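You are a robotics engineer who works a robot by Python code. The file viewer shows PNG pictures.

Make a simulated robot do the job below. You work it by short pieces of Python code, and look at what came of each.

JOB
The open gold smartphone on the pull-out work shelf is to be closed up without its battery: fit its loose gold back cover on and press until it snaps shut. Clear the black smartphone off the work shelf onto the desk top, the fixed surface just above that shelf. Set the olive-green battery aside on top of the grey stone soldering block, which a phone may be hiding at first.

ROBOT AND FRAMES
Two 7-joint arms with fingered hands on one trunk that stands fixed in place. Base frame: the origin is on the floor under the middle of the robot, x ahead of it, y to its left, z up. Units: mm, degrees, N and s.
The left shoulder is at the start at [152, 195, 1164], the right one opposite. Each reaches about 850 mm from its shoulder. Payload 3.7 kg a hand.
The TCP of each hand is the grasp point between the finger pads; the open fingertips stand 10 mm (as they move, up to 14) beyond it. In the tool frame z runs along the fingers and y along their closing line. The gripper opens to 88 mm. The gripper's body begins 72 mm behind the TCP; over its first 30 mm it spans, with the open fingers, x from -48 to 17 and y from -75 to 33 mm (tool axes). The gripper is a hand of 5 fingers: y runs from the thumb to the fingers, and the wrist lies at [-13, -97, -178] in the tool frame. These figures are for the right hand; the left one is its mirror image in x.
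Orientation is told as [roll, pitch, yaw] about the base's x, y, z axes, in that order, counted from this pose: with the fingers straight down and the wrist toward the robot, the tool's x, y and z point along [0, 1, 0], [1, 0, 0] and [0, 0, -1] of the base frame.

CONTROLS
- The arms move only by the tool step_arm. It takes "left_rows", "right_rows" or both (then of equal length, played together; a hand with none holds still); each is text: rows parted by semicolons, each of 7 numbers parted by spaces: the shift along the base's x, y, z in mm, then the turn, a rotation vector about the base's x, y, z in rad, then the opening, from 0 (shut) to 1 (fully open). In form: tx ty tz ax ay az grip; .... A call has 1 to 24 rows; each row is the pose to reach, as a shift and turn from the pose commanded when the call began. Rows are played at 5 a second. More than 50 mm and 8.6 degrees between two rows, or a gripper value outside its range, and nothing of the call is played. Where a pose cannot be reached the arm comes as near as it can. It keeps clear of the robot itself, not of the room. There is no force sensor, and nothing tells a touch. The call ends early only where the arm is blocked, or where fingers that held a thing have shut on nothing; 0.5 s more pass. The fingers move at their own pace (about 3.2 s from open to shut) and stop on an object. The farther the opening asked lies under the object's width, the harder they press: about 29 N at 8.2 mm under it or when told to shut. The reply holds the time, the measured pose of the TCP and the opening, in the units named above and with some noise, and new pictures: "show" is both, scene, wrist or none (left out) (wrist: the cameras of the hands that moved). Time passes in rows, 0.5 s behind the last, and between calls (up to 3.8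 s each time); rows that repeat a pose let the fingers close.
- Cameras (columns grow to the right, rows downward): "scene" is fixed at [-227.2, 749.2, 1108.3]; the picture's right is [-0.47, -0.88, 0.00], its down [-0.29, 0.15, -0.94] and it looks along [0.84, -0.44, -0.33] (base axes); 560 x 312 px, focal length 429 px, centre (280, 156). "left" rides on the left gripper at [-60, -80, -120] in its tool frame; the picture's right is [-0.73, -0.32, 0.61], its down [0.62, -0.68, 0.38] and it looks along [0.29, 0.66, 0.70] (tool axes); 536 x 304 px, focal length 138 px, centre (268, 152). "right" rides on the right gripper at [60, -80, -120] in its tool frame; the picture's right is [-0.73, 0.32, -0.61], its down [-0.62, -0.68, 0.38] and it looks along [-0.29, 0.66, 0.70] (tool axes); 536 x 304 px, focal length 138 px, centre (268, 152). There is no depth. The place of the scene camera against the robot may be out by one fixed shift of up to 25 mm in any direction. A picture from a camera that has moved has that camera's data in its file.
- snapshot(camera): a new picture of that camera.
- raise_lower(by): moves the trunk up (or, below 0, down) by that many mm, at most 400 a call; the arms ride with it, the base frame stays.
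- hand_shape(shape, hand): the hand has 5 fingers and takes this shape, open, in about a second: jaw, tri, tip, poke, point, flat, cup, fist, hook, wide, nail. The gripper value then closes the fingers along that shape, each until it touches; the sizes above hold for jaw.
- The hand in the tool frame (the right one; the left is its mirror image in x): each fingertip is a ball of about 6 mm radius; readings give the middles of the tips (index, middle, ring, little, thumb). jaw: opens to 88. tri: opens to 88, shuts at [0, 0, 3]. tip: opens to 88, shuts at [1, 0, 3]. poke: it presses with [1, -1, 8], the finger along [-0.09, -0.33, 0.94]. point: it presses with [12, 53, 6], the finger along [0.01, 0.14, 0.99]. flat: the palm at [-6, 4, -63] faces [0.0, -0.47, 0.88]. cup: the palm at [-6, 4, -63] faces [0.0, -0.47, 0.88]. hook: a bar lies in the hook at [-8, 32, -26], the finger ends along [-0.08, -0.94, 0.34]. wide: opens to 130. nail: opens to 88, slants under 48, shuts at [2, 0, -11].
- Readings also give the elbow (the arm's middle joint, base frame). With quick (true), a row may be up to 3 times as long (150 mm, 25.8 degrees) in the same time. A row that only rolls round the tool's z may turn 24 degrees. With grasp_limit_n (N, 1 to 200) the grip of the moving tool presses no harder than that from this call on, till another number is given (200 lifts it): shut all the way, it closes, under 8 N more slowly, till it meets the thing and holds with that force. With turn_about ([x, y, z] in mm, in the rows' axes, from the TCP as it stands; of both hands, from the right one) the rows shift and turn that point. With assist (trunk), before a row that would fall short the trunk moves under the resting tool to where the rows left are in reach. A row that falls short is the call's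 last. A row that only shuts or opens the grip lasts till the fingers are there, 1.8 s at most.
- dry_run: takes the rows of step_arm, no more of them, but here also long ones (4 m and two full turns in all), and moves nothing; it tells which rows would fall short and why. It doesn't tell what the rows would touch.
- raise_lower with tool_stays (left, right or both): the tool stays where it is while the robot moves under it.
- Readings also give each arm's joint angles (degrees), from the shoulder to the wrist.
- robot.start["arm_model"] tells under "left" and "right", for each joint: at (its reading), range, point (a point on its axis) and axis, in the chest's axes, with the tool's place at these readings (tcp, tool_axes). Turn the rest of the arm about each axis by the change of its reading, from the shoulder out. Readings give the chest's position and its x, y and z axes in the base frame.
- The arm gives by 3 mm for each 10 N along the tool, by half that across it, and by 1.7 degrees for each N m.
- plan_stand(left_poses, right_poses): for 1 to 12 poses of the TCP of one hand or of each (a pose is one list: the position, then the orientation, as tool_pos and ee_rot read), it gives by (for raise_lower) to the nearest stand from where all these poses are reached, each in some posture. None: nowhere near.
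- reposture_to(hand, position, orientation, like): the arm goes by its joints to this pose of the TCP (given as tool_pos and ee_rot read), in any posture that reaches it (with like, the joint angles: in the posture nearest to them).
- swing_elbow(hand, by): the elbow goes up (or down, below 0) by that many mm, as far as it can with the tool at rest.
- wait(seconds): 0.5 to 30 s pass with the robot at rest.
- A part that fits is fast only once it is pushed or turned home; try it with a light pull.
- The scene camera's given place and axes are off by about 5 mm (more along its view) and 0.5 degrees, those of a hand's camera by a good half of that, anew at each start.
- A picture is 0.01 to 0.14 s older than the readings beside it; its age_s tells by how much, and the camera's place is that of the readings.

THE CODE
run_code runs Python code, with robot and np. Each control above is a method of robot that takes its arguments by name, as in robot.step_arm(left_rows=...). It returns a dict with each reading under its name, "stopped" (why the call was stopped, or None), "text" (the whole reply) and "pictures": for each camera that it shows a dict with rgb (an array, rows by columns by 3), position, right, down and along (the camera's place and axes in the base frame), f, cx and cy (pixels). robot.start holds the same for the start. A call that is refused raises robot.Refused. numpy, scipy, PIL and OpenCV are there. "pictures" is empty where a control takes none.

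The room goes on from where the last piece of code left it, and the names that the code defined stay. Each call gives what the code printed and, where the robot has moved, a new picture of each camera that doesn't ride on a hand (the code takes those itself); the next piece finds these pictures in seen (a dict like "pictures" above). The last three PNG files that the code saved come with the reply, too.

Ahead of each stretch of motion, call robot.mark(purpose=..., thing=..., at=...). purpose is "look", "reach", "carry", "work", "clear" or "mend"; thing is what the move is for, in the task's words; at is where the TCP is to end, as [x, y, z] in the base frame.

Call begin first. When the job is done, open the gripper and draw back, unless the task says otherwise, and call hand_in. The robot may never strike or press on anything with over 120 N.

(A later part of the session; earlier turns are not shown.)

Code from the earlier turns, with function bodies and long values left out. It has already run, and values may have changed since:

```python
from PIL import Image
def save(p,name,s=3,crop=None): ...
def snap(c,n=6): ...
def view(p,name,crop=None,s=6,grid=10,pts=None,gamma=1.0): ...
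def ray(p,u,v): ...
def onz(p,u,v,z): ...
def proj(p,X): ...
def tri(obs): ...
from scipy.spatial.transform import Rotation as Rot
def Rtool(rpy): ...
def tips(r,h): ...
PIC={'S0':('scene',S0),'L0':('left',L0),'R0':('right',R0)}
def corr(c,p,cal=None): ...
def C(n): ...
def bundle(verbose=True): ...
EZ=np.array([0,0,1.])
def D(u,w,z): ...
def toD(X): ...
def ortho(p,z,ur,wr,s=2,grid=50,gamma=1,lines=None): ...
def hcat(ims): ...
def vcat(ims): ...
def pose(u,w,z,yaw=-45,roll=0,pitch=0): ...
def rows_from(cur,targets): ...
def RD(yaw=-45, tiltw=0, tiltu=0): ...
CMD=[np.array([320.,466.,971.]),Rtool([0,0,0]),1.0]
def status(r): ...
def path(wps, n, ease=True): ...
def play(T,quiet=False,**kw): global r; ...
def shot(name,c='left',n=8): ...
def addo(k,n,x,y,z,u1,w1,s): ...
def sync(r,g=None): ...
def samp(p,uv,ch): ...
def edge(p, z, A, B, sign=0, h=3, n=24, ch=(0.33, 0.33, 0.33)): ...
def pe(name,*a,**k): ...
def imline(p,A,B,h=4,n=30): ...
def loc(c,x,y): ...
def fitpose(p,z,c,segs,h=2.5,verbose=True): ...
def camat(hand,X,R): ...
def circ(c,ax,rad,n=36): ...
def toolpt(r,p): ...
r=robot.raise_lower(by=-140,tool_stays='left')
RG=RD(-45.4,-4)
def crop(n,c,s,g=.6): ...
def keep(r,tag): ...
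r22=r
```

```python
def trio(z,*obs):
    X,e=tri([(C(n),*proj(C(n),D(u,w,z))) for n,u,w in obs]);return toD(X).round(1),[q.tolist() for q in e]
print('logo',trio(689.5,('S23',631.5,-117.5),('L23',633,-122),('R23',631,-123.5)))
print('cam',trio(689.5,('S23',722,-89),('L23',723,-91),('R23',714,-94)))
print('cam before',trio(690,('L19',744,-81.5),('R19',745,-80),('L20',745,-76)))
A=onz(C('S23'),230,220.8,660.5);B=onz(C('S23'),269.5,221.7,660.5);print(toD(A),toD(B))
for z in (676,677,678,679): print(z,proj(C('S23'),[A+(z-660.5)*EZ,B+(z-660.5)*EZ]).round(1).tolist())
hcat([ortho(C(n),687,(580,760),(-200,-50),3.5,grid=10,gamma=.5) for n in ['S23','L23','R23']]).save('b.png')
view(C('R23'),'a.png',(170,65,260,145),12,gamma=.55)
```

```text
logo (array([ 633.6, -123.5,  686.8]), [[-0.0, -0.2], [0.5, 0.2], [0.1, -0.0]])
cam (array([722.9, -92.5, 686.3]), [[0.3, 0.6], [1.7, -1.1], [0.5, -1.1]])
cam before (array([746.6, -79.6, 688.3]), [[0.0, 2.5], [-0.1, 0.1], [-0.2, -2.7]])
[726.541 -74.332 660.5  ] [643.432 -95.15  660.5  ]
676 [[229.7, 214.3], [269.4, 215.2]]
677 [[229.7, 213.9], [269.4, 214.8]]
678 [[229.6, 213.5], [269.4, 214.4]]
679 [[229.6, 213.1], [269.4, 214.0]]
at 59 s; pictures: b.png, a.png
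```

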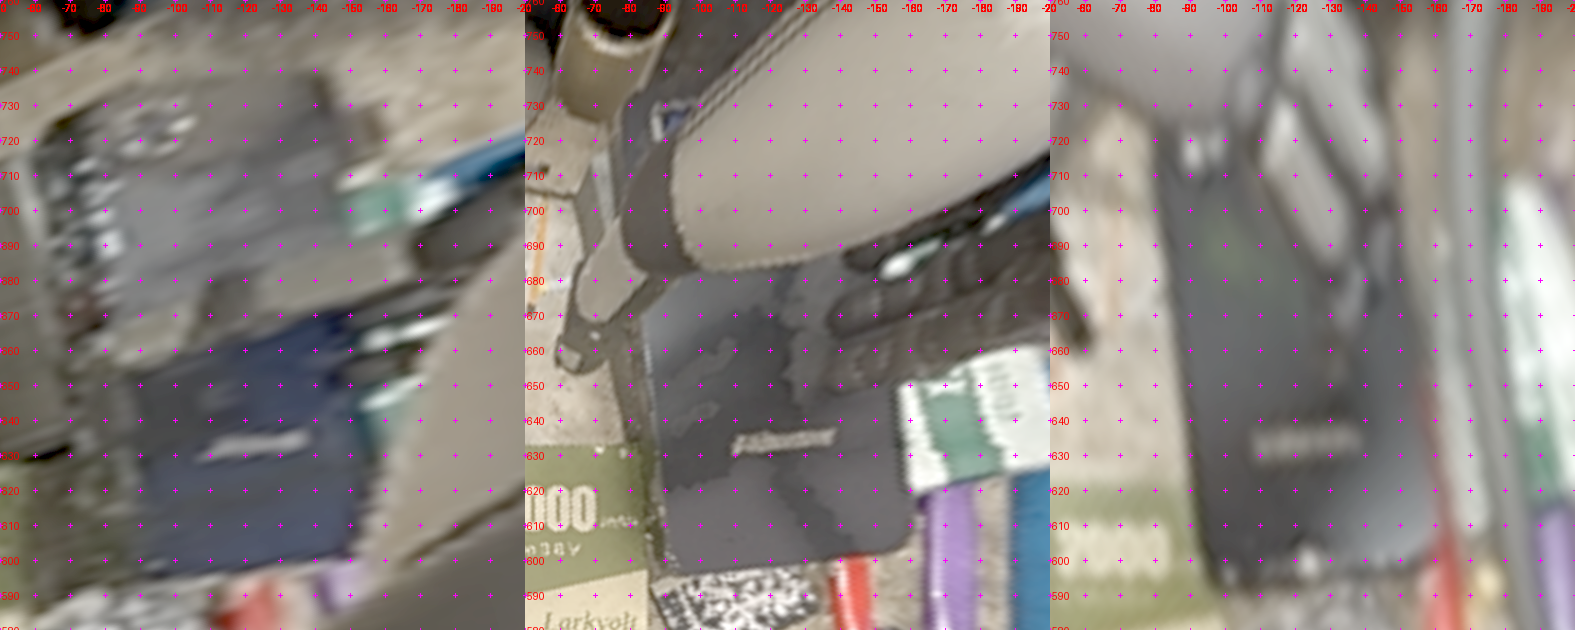

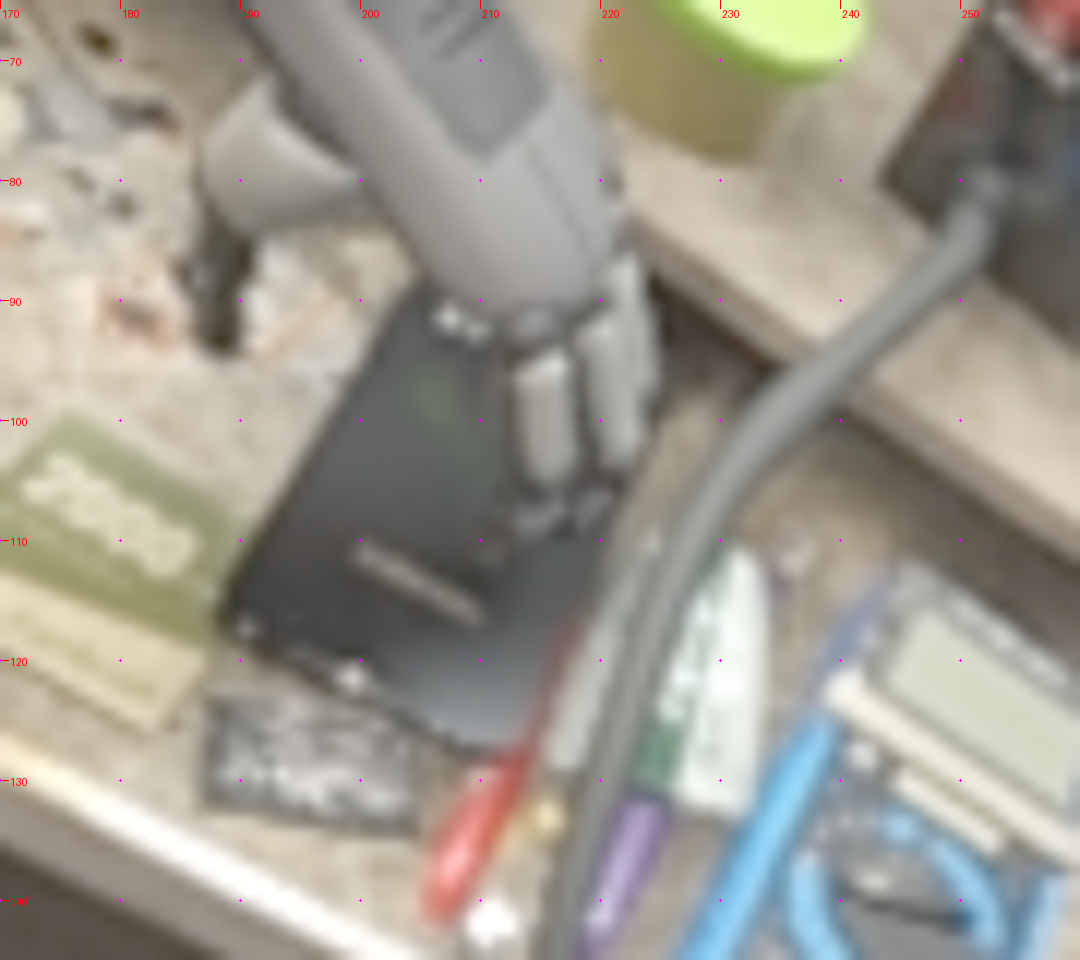

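```python
robot.mark(purpose='mend',thing='black smartphone',at=D(670,-103,683).round(0).tolist())
r=robot.hand_shape(shape='tri',hand='left');CMD[2]=1.0;status(r)
shot('R24','right',n=3);shot('L24',n=3)
view(C('R24'),'a.png',(170,45,260,145),10,gamma=.55,pts=proj(C('R24'),tips(r,'left')))
```

```text
t 60.3 stopped None tcpD [651.  -94.8 703.1] cmdD [651.  -94.8 703. ] rot [3.9, -0.2, -45.3] w 86.9
 tips tool [[-7.4, 49.5, 1.9], [8.7, 49.6, 4.4], [21.8, -6.5, -42.7], [31.3, -8.7, -47.3], [-0.1, -49.5, 1.0]]
 tips D [[643.4, -144.2, 700.9], [659.7, -144.4, 699.5], [669.8, -88.2, 747.2], [679.0, -86.0, 752.4], [651.2, -45.3, 701.9]]
 q [1.2, 58.1, 24.7, 114.7, 82.9, -55.6, -45.4] elbow [154.3, 483.5, 913.4] R elbowD [ 266. -537. 1051.] chest [215.8, -0.1, 1075.1]
at 60 s; pictures: scene, a.png
```

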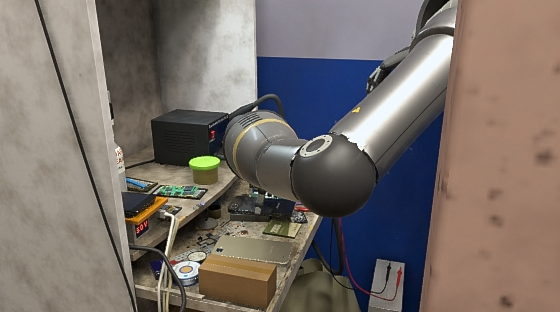

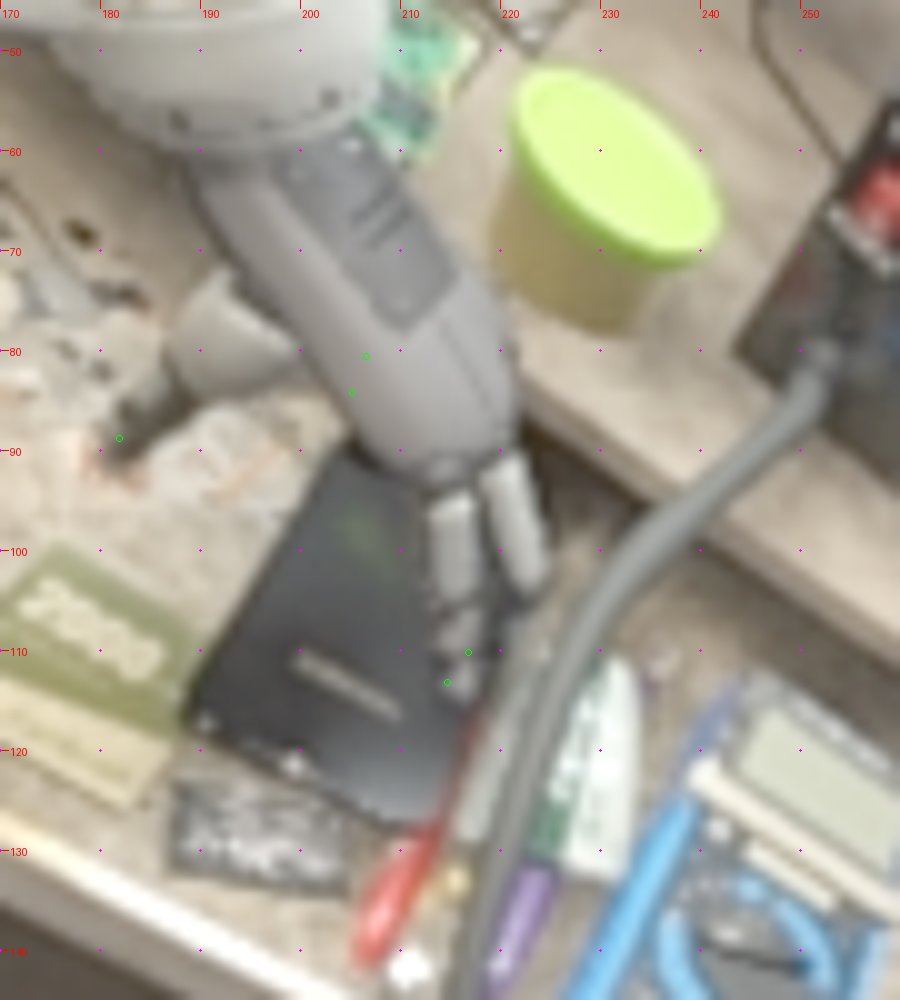

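```python
def RH(psi=0,tilt=0,roll=0): return Rot.from_rotvec(np.radians(psi)*EZ).as_matrix()@RD(-45,tilt,roll)
def byf(u,w,z,R,g=1.,f=(0.6,49.5,3.1)): return (D(u,w,z)-R@np.array(f),R,g)
T=path([byf(668,-150,697,RH(4,-6,-5)),byf(673,-159,693.5,RH(5,-6,-6)),byf(673.5,-162,688,RH(5,-6,-5.5)),byf(673.5,-162,683.5,RH(5,-6,-4))],6)
kp=list(CMD);CMD[:]=T[-1]
T+=path([byf(673,-145,682.5,RH(3,-6,-2))],5);CMD[:]=kp
play(T)
shot('L25',n=3);shot('S25','scene',n=3);shot('R25','right',n=3)
hcat([ortho(C(n),686.5,(580,760),(-200,-50),3.5,grid=10,gamma=.5) for n in ['S25','L25','R25']]).save('b.png')
view(C('R25'),'a.png',(170,65,260,145),12,gamma=.55,pts=proj(C('R25'),tips(r,'left')))
view(C('S25'),'c.png',(200,180,320,240),12,gamma=.5,pts=proj(C('S25'),tips(r,'left')))
```

```text
t 63.0 stopped None tcpD [669.3 -96.1 684.6] cmdD [669.7 -95.5 683.8] rot [6.4, -1.8, -42.4] w 87.2
 tips tool [[-7.4, 46.4, 2.6], [8.7, 49.6, 4.4], [21.7, -5.8, -45.9], [30.1, -6.1, -51.4], [-0.1, -49.5, 1.0]]
 tips D [[664.3, -142.9, 682.7], [680.7, -145.3, 682.8], [685.4, -88.1, 732.4], [693.1, -87.2, 738.8], [667.0, -46.7, 682.0]]
 q [4.2, 56.4, 21.2, 110.9, 80.7, -51.3, -46.9] elbow [151.9, 477.6, 903.1] R elbowD [ 266. -537. 1051.] chest [215.8, -0.1, 1075.1]
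at 63 s; pictures: scene, b.png, a.png, c.png
```

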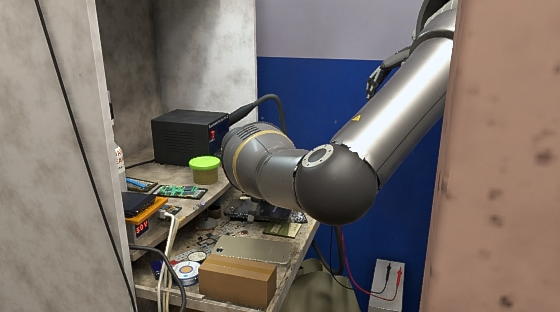

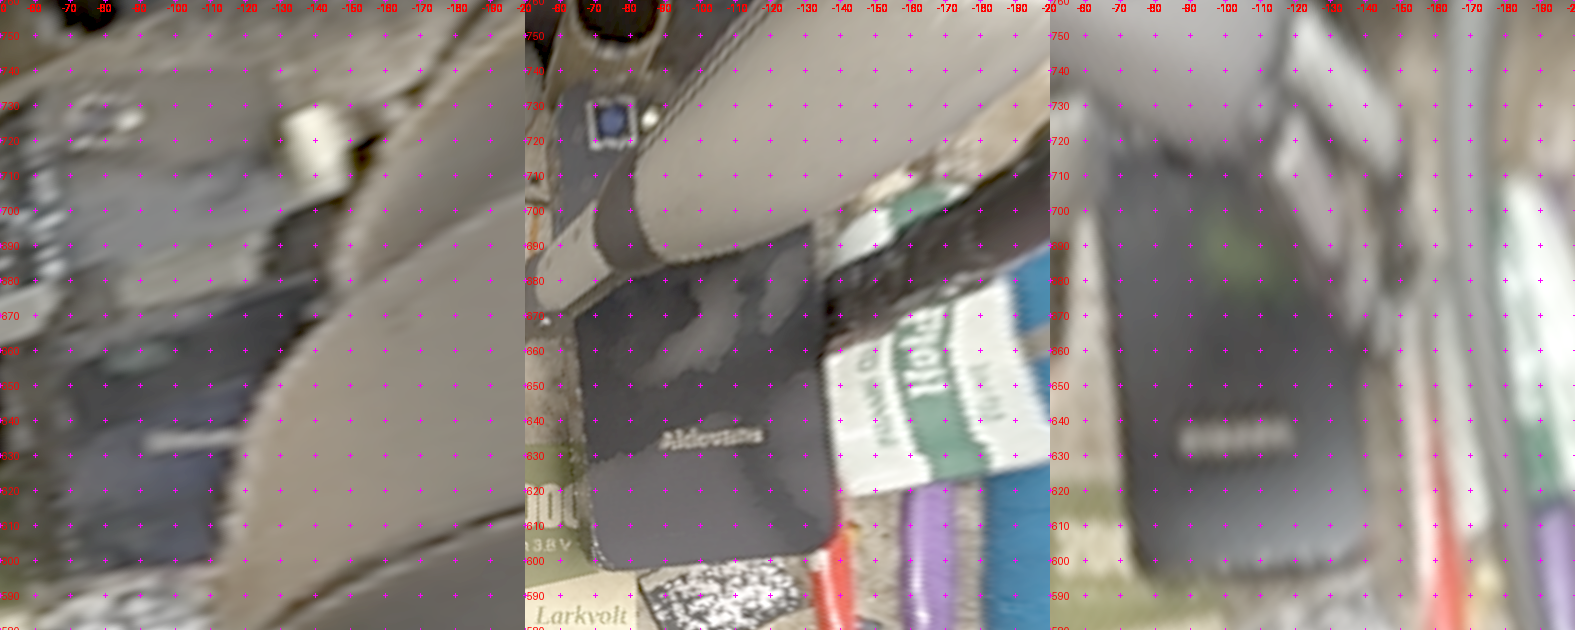

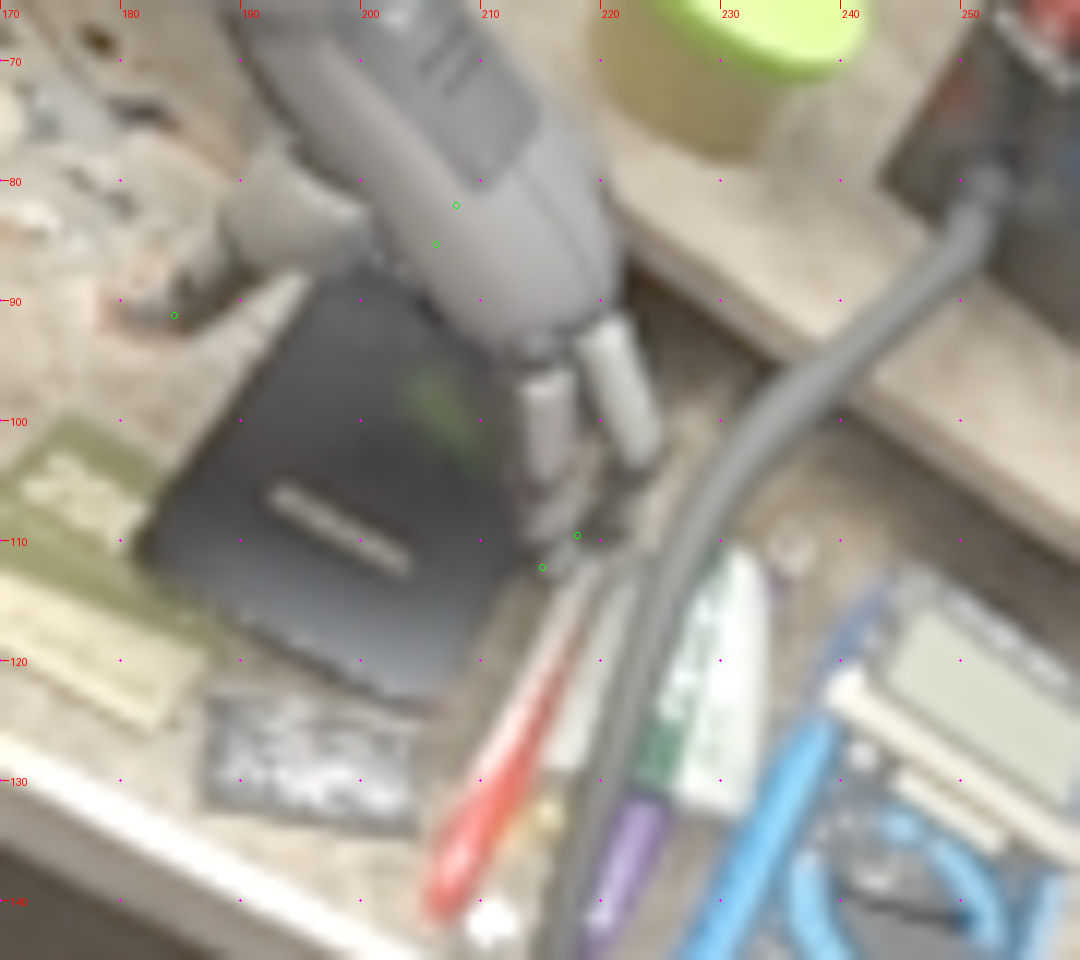

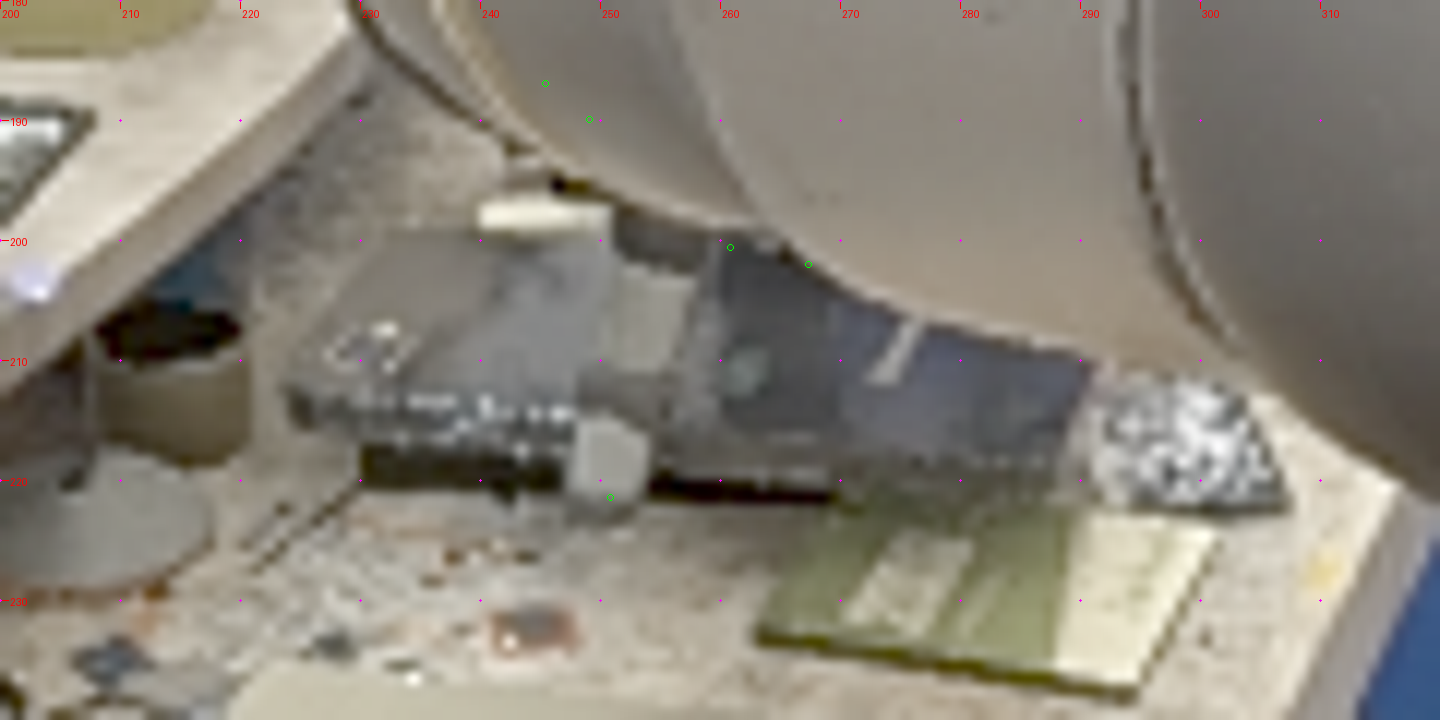

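```python
RG=RH(3.7,-5,-0.7);G=D(670.3,-99.8,682.2)
play(path([(G,RG,.97)],2)+[(G,RG,0.68)]*2,grasp_limit_n=14,show='both');keep(r,'26');r26=r
assert 64<r['left_width']<76
robot.mark(purpose='carry',thing='black smartphone',at=D(900,-100,742).round(0).tolist())
play(path([(D(669,-99.8,689),RG,.68),(D(657,-101,698),RG,.68)],5),show='both');keep(r,'27');r27=r
vcat([crop(n,(190,175,330,235),9,.5) for n in ['S26','S27']]).save('a.png')
hcat([crop(n,(220,80,360,270),5,.6) for n in ['L26','L27']]).save('b.png')
```

```text
t 65.4 stopped None tcpD [ 671.9 -100.1  681.6] cmdD [670.3 -99.8 682.2] rot [5.1, -0.7, -41.5] w 68.1
 tips tool [[-7.9, 39.4, 4.6], [7.8, 40.1, 3.1], [20.7, -7.1, -51.0], [31.7, -7.4, -56.6], [0.2, -40.1, 3.3]]
 tips D [[666.9, -140.0, 676.8], [682.4, -139.7, 679.7], [687.5, -91.4, 734.1], [697.9, -90.4, 740.7], [669.9, -60.1, 677.8]]
 q [5.9, 57.6, 19.1, 110.4, 79.8, -51.9, -43.9] elbow [165.4, 482.2, 906.2] R elbowD [ 266. -537. 1051.] chest [215.8, -0.1, 1075.1]
t 66.9 stopped None tcpD [ 657.5 -100.1  697.8] cmdD [ 657. -101.  698.] rot [4.9, -0.8, -41.5] w 66.8
 tips tool [[-7.1, 40.3, 3.4], [7.8, 40.1, 3.1], [21.0, -3.6, -55.5], [31.7, -4.4, -58.9], [0.2, -40.1, 3.3]]
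 tips D [[653.2, -140.8, 694.4], [667.9, -139.7, 695.9], [673.4, -94.7, 754.8], [683.7, -93.3, 759.1], [655.5, -60.1, 694.0]]
 q [2.4, 57.2, 23.2, 115.0, 78.6, -53.2, -40.7] elbow [152.4, 483.3, 907.0] R elbowD [ 266. -537. 1051.] chest [216.0, 0.0, 1075.0]
at 67 s; pictures: scene, a.png, b.png
```

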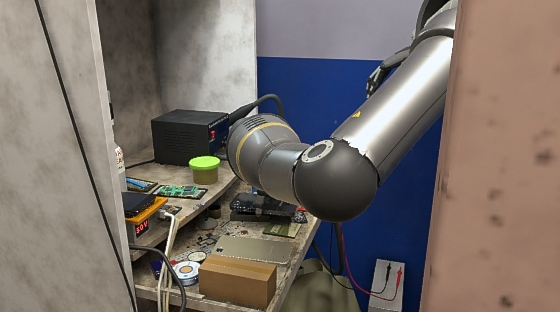

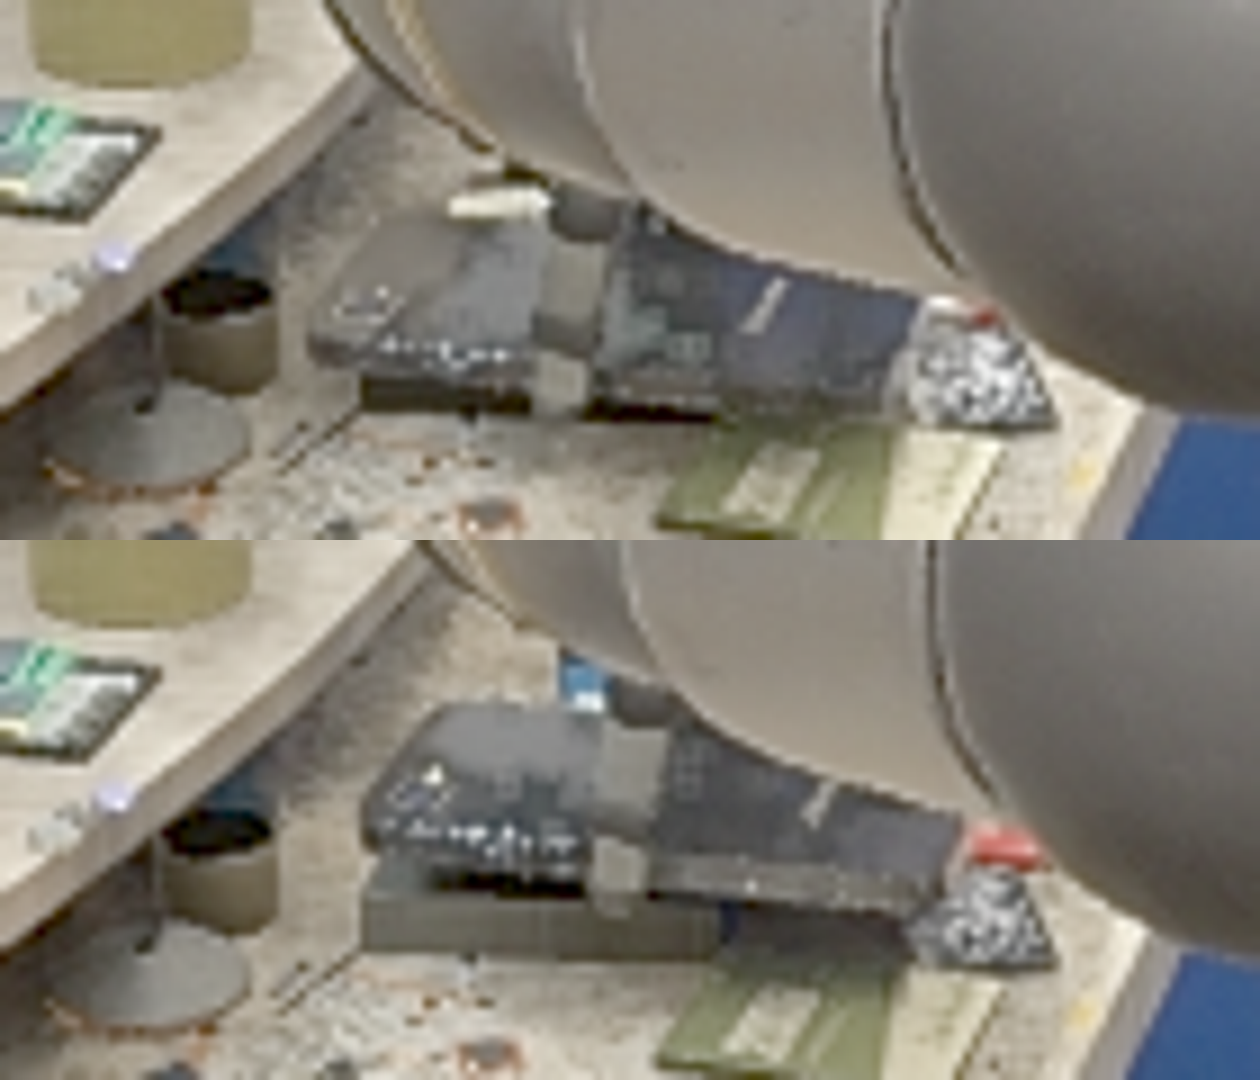

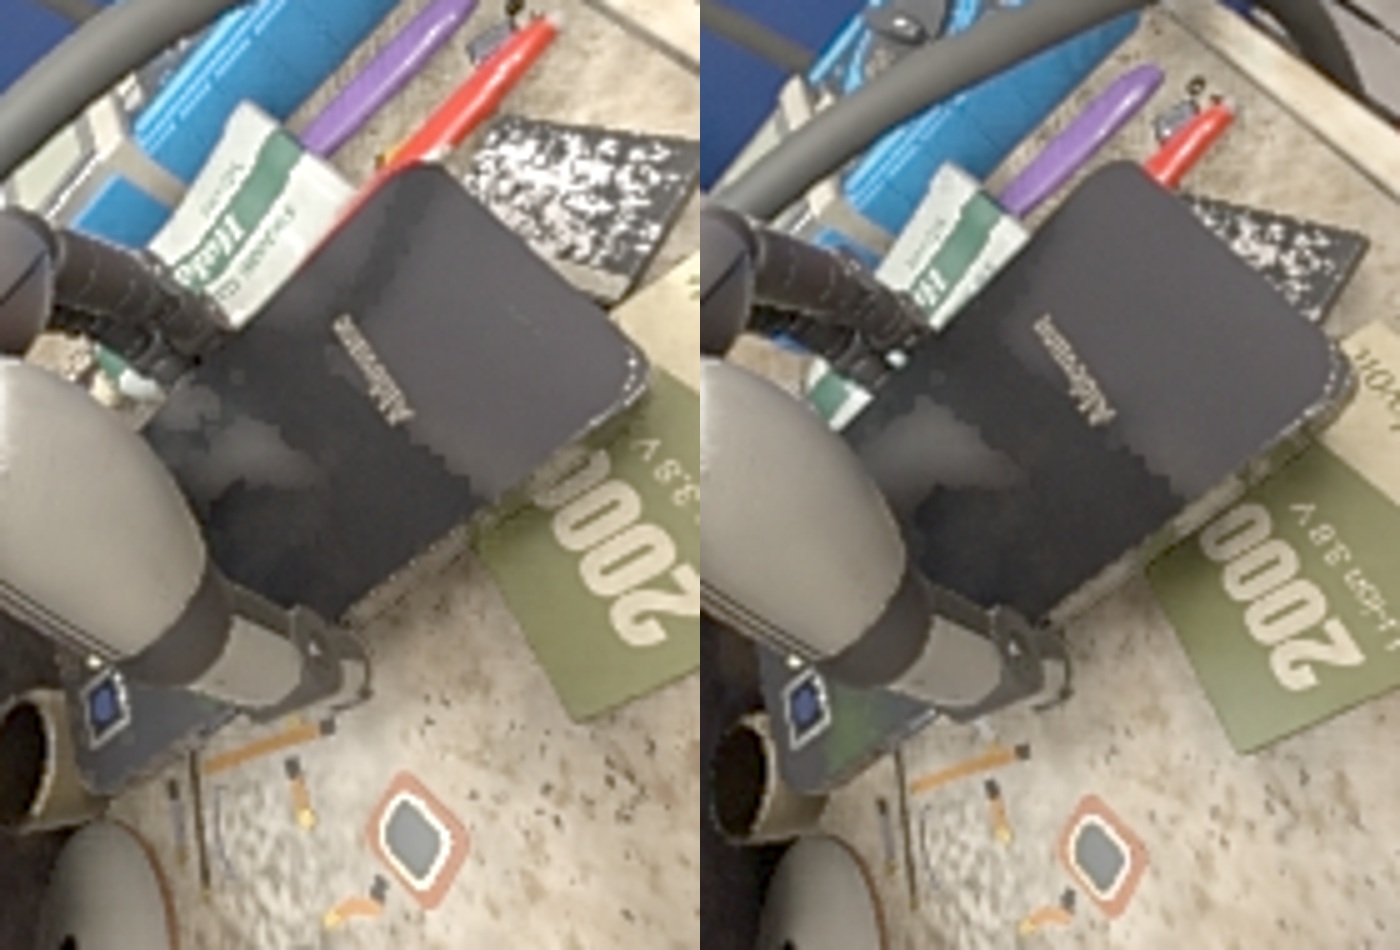

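```python
RP=RH(1.5,-5,-0.7)
T=path([(D(655,-97,735),RG,.68),(D(662,-94,785),RH(3,-5,-.7),.68),(D(705,-93,812),RH(2.5,-5,-.7),.68),(D(850,-93,812),RP,.68),(D(903,-95,802),RP,.68)],17)
d=robot.dry_run(left_rows=rows_from(CMD,T+[(D(903,-97,742),RP,.68)]));print(d['text'][:200]);assert 'every row' in d['text']
play(T,show='both');keep(r,'28');r28=r
shot('R28','right',n=1)
view(C('R28'),'a.png',(150,0,290,110),9,gamma=.55,pts=proj(C('R28'),tips(r,'left')))
view(C('L28'),'b.png',(130,50,400,304),4.5,grid=20,gamma=.6)
view(C('S28'),'c.png',(90,40,260,220),6,grid=20,gamma=.6,pts=proj(C('S28'),tips(r,'left')))
```

```text
every row is in reach
left fingertips at the last pose, as now bent (base frame): [[732.0, 537.0, 739.0], [742.0, 548.0, 740.0], [715.0, 585.0, 799.0], [721.0, 592.0, 804.0], [679.0, 598.0, 739.0]]
t 70.9 stopped None tcpD [903.7 -95.3 803.1] cmdD [903. -95. 802.] rot [5.2, -0.6, -43.3] w 66.6
 tips tool [[-7.1, 40.3, 3.4], [7.8, 40.1, 3.1], [21.0, -3.6, -55.5], [31.7, -4.4, -58.9], [0.0, -39.2, 2.8]]
 tips D [[898.1, -135.8, 799.5], [912.9, -135.2, 801.1], [919.4, -90.7, 860.2], [929.8, -89.5, 864.6], [902.8, -56.2, 799.9]]
 q [-37.4, 112.6, 42.6, 51.1, 157.8, -55.2, -89.0] elbow [376.4, 491.7, 1079.3] R elbowD [ 264. -534. 1055.] chest [214.1, 0.4, 1074.9]
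at 71 s; pictures: scene, a.png, b.png, c.png
```

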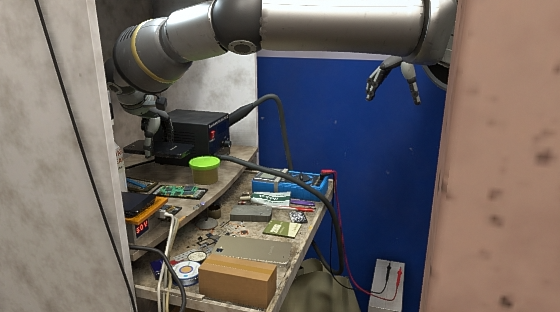

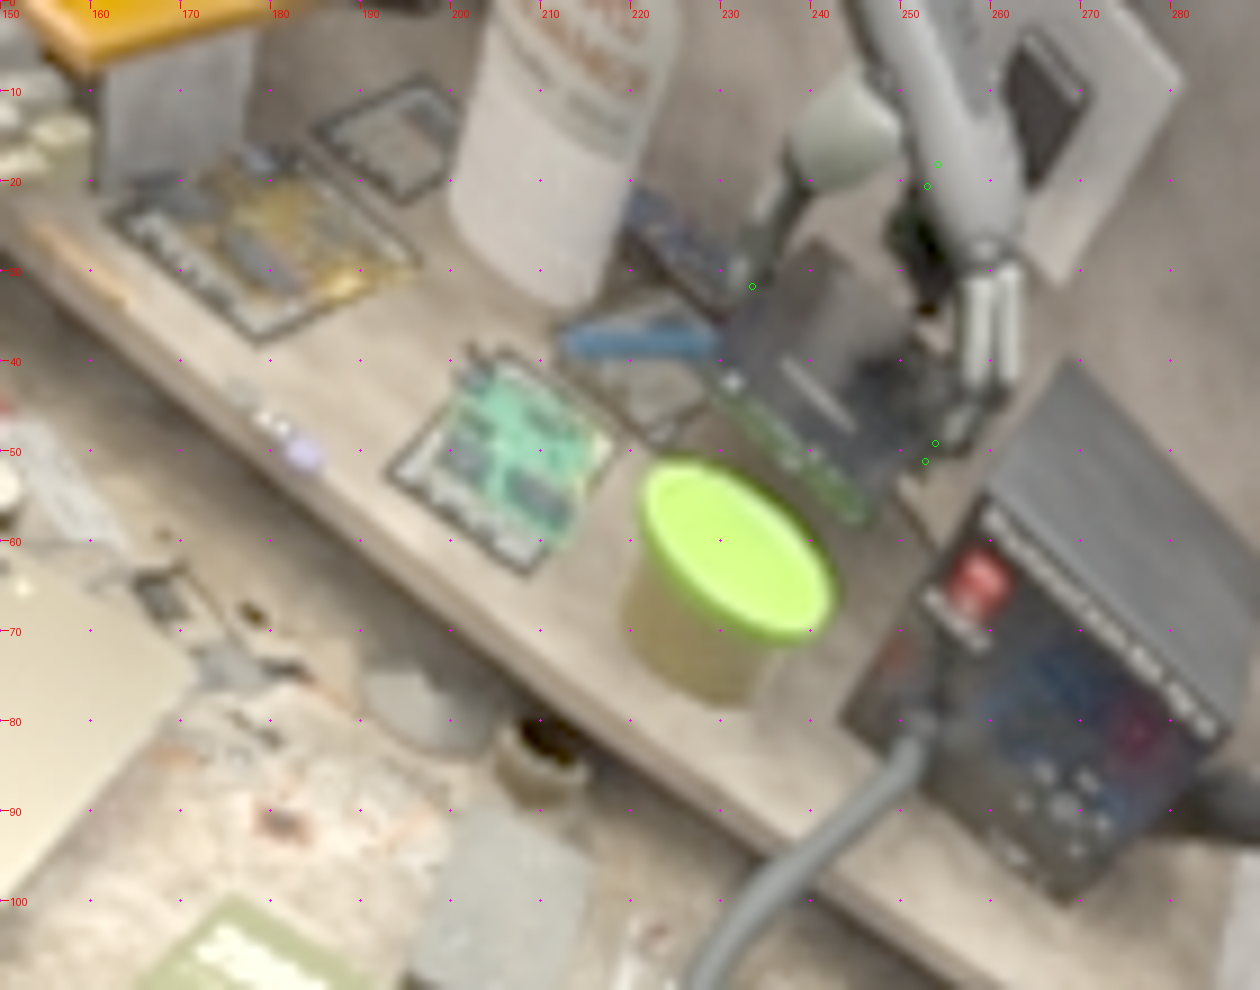

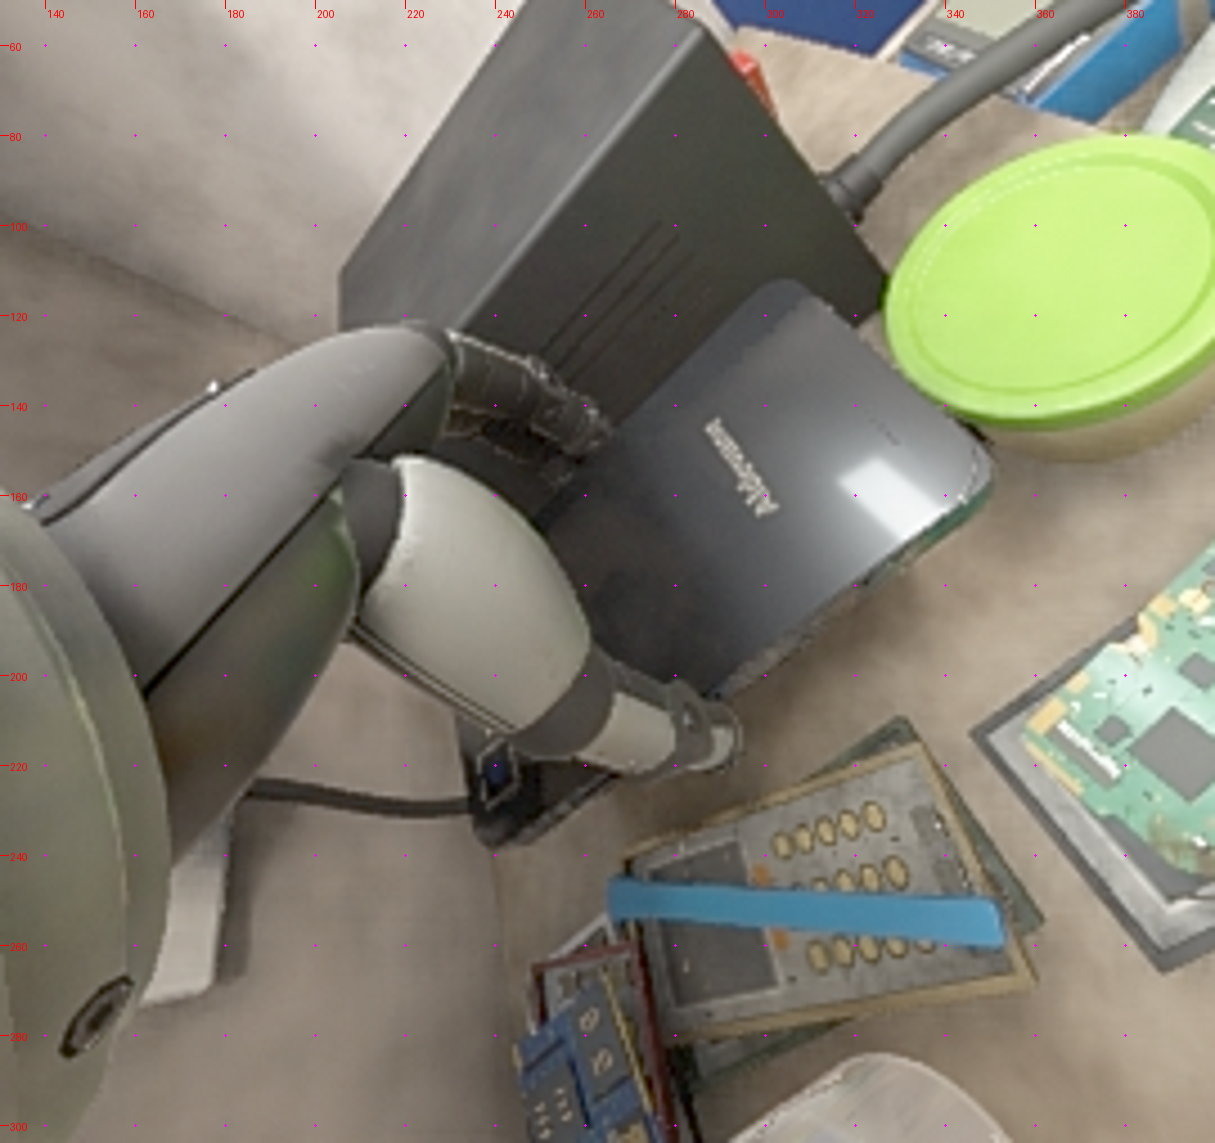

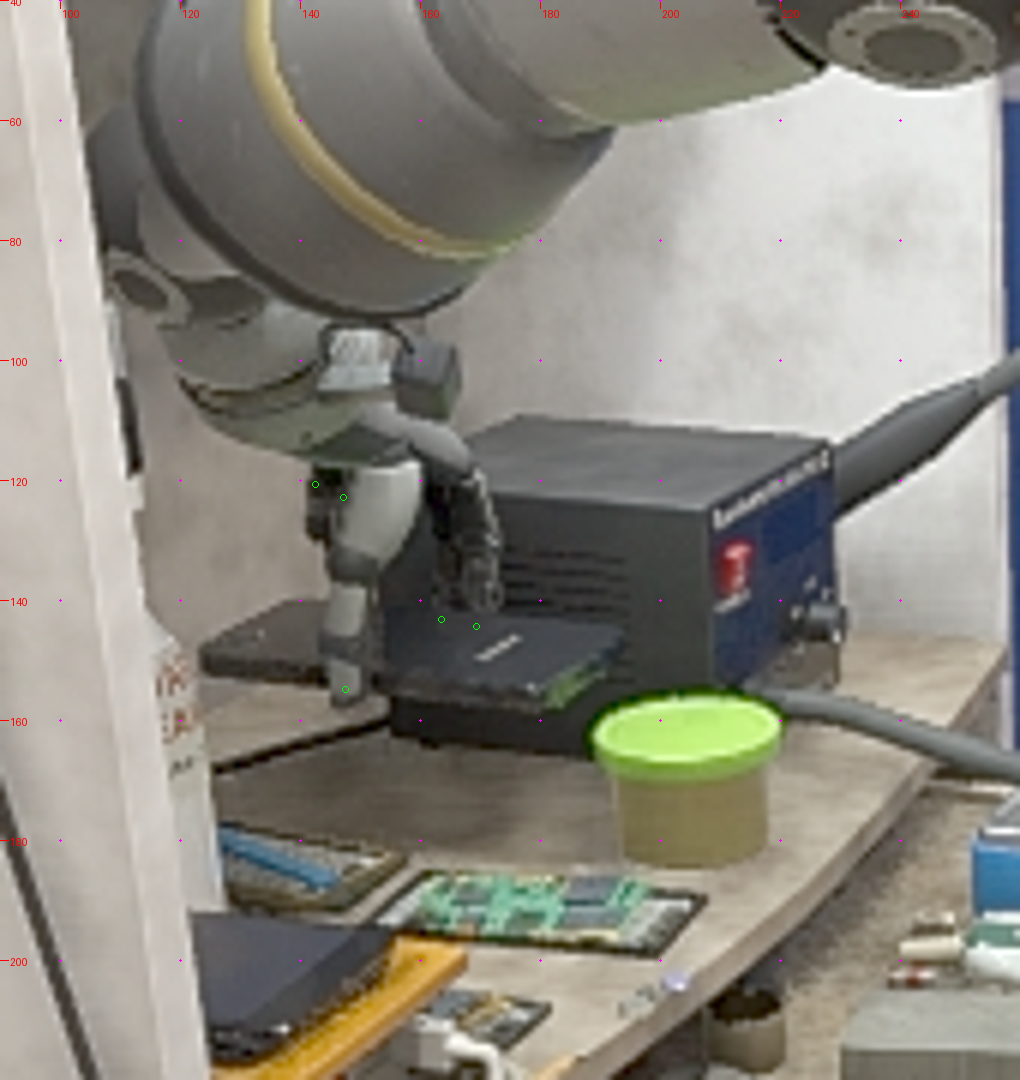

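```python
PL=D(904.5,-98.5,743.3)
play(path([(D(904.8,-98,785),RP,.68),(PL,RP,.68)],8),show='both');keep(r,'29');r29=r
assert not r['stopped'] and abs(r['left_tool_pos'][2]-744.5)<4
robot.mark(purpose='clear',thing='black smartphone',at=D(904,-98,800).round(0).tolist())
play([(PL+D(0,.7,0),RP,.875)]*2,show='both');keep(r,'30');r30=r
vcat([crop(n,(100,110,240,210),7,.55) for n in ['S29','S30']]).save('a.png')
hcat([crop(n,(210,80,390,304),4,.6) for n in ['L29','L30']]).save('b.png')
```

```text
t 72.9 stopped None tcpD [905.3 -98.2 743.3] cmdD [904.5 -98.5 743.3] rot [5.1, -0.6, -43.8] w 66.6
 tips tool [[-7.1, 40.3, 3.4], [7.8, 40.1, 3.1], [21.0, -3.6, -55.5], [31.7, -4.4, -58.9], [0.0, -39.2, 2.8]]
 tips D [[899.4, -138.7, 739.7], [914.2, -138.2, 741.3], [921.2, -93.7, 800.4], [931.5, -92.6, 804.7], [904.7, -59.1, 740.1]]
 q [-52.5, 115.8, 51.6, 44.1, 163.0, -54.0, -95.6] elbow [397.6, 484.5, 1044.6] R elbowD [ 264. -537. 1054.] chest [215.9, -0.7, 1075.5]
t 74.7 stopped None tcpD [905.7 -98.4 743.7] cmdD [904.5 -97.8 743.3] rot [5.1, -0.6, -43.8] w 77.9
 tips tool [[-7.1, 43.7, 2.9], [8.3, 44.6, 3.4], [21.0, -5.1, -50.5], [30.7, -6.1, -55.0], [0.2, -44.8, 3.1]]
 tips D [[899.8, -142.3, 740.6], [915.2, -142.9, 741.5], [922.0, -92.4, 795.8], [931.2, -91.2, 801.1], [905.2, -53.7, 740.2]]
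 q [-52.4, 115.7, 51.6, 44.2, 162.9, -54.0, -95.7] elbow [396.9, 484.0, 1042.2] R elbowD [ 264. -537. 1054.] chest [215.6, -0.8, 1075.6]
at 75 s; pictures: scene, a.png, b.png
```

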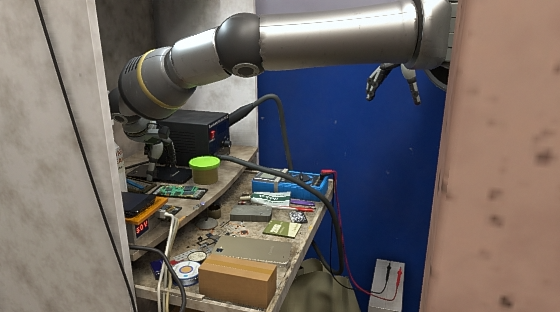

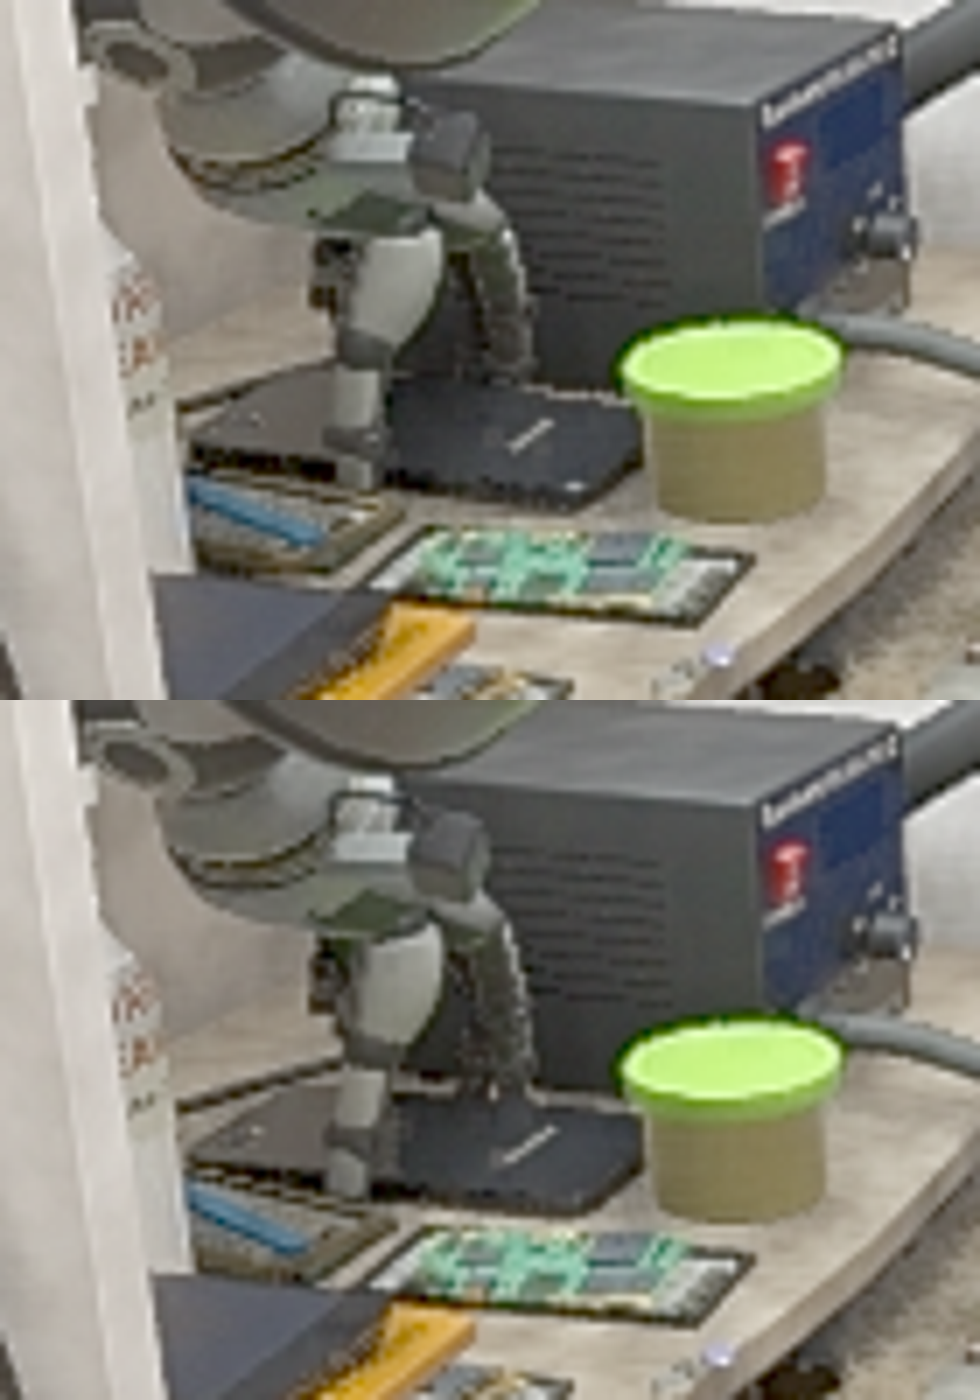

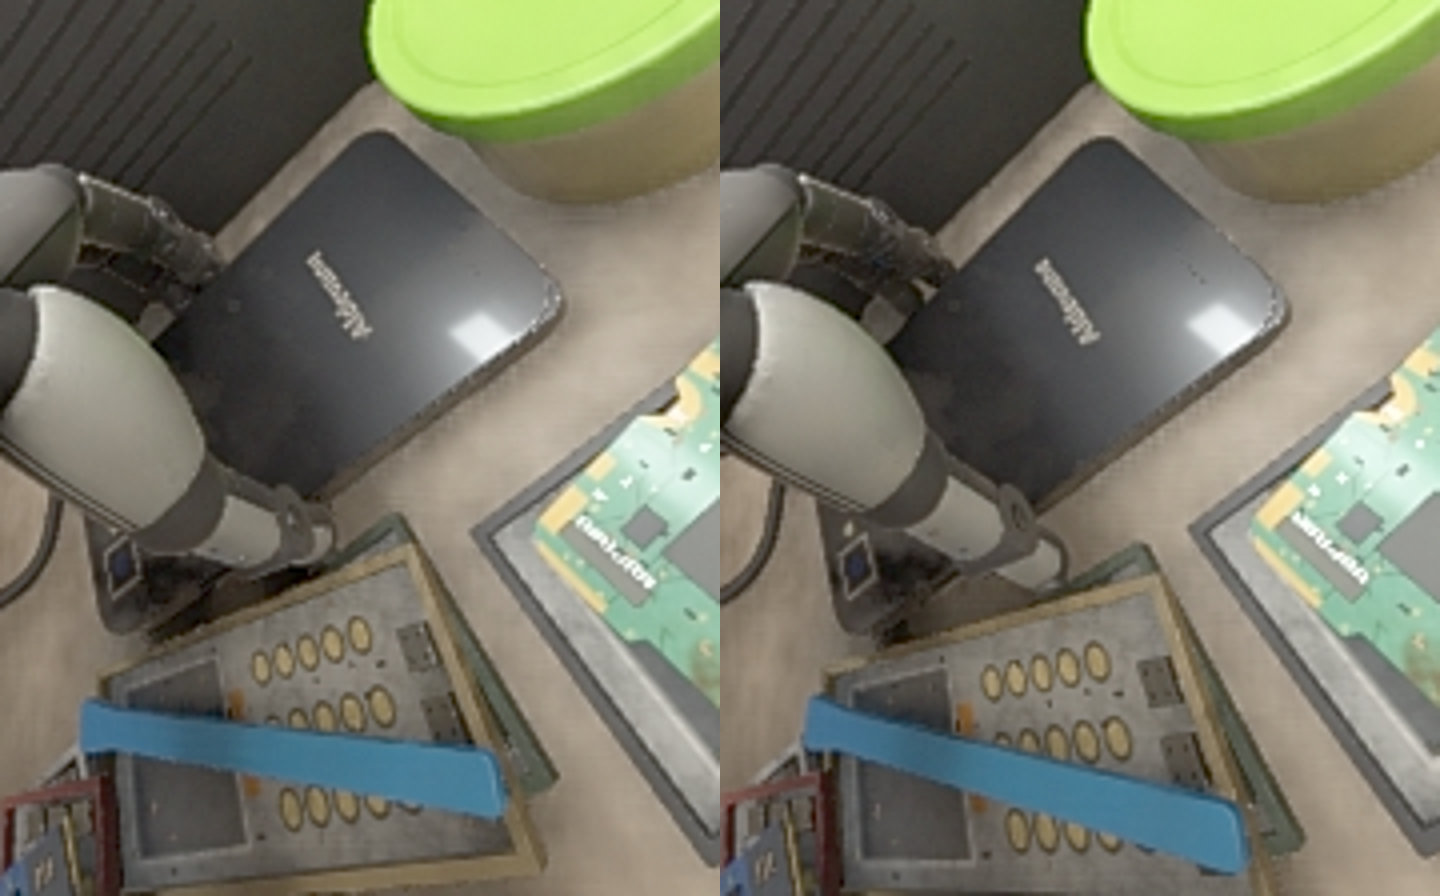

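```python
shot('S31','scene',n=3);shot('R31','right',n=3)
robot.mark(purpose='reach',thing='olive-green battery',at=D(606,-69,665).round(0).tolist())
RB=RH(0,0,0)
T=path([(D(904.5,-97.8,765),RP,.875),(D(898,-94,803),RP,.875),(D(850,-90,815),RP,.875),(D(720,-82,812),RH(1,-3,0),.875),(D(635,-72,775),RH(0,-1,0),.875),(D(607,-69,712),RB,.875)],16)
d=robot.dry_run(left_rows=rows_from(CMD,T+[(D(606,-69,655),RB,.875)]));print(d['text'][:100]);assert 'every row' in d['text']
play(T);assert not r['stopped']
r=robot.hand_shape(shape='nail',hand='left');CMD[2]=1.0;status(r);r32=r
shot('L32',n=4);shot('S32','scene',n=4);shot('R32','right',n=4)
hcat([ortho(C(n),664.5,(550,670),(-140,0),3.6,grid=10,gamma=.9) for n in ['S31','L32','R31']]).save('a.png')
hcat([ortho(C(n),675.5,(600,760),(-200,-50),3.4,grid=10,gamma=.8) for n in ['S31','L32','R31']]).save('b.png')
vcat([crop(n,(200,180,330,245),10,.7) for n in ['S0','S31']]).save('c.png')
```

```text
every row is in reach
left fingertips at the last pose, as now bent (base frame): [[504.0, 344.0, 65
t 78.4 stopped None tcpD [605.6 -69.6 711.7] cmdD [607. -69. 712.] rot [0.2, -0.1, -44.9] w 77.8
 tips tool [[-7.1, 43.7, 2.9], [8.3, 44.6, 3.4], [20.7, -5.0, -46.4], [29.8, -6.8, -51.7], [0.2, -44.8, 3.1]]
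 tips D [[598.6, -113.3, 708.9], [614.0, -114.2, 708.4], [626.1, -64.5, 758.2], [635.2, -62.6, 763.5], [605.7, -24.8, 708.5]]
 q [-29.4, 66.2, 41.1, 121.8, 92.9, -41.4, -44.5] elbow [134.0, 507.8, 999.7] R elbowD [ 261. -534. 1054.] chest [214.6, -0.9, 1075.6]
t 79.3 stopped None tcpD [605.8 -69.7 711.8] cmdD [607. -69. 712.] rot [0.2, -0.1, -44.9] w 87.9
 tips tool [[-0.8, 49.5, 2.8], [7.9, -3.2, -37.5], [20.7, -5.0, -46.4], [29.8, -6.8, -51.7], [-0.1, -50.8, 1.2]]
 tips D [[605.1, -119.2, 709.1], [613.5, -66.4, 749.3], [626.3, -64.5, 758.3], [635.4, -62.7, 763.6], [605.6, -18.9, 710.5]]
 q [-29.4, 66.2, 41.1, 121.8, 92.9, -41.4, -44.5] elbow [134.0, 507.8, 999.7] R elbowD [ 263. -535. 1053.] chest [214.6, -0.9, 1075.5]
at 79 s; pictures: scene, a.png, b.png, c.png
```

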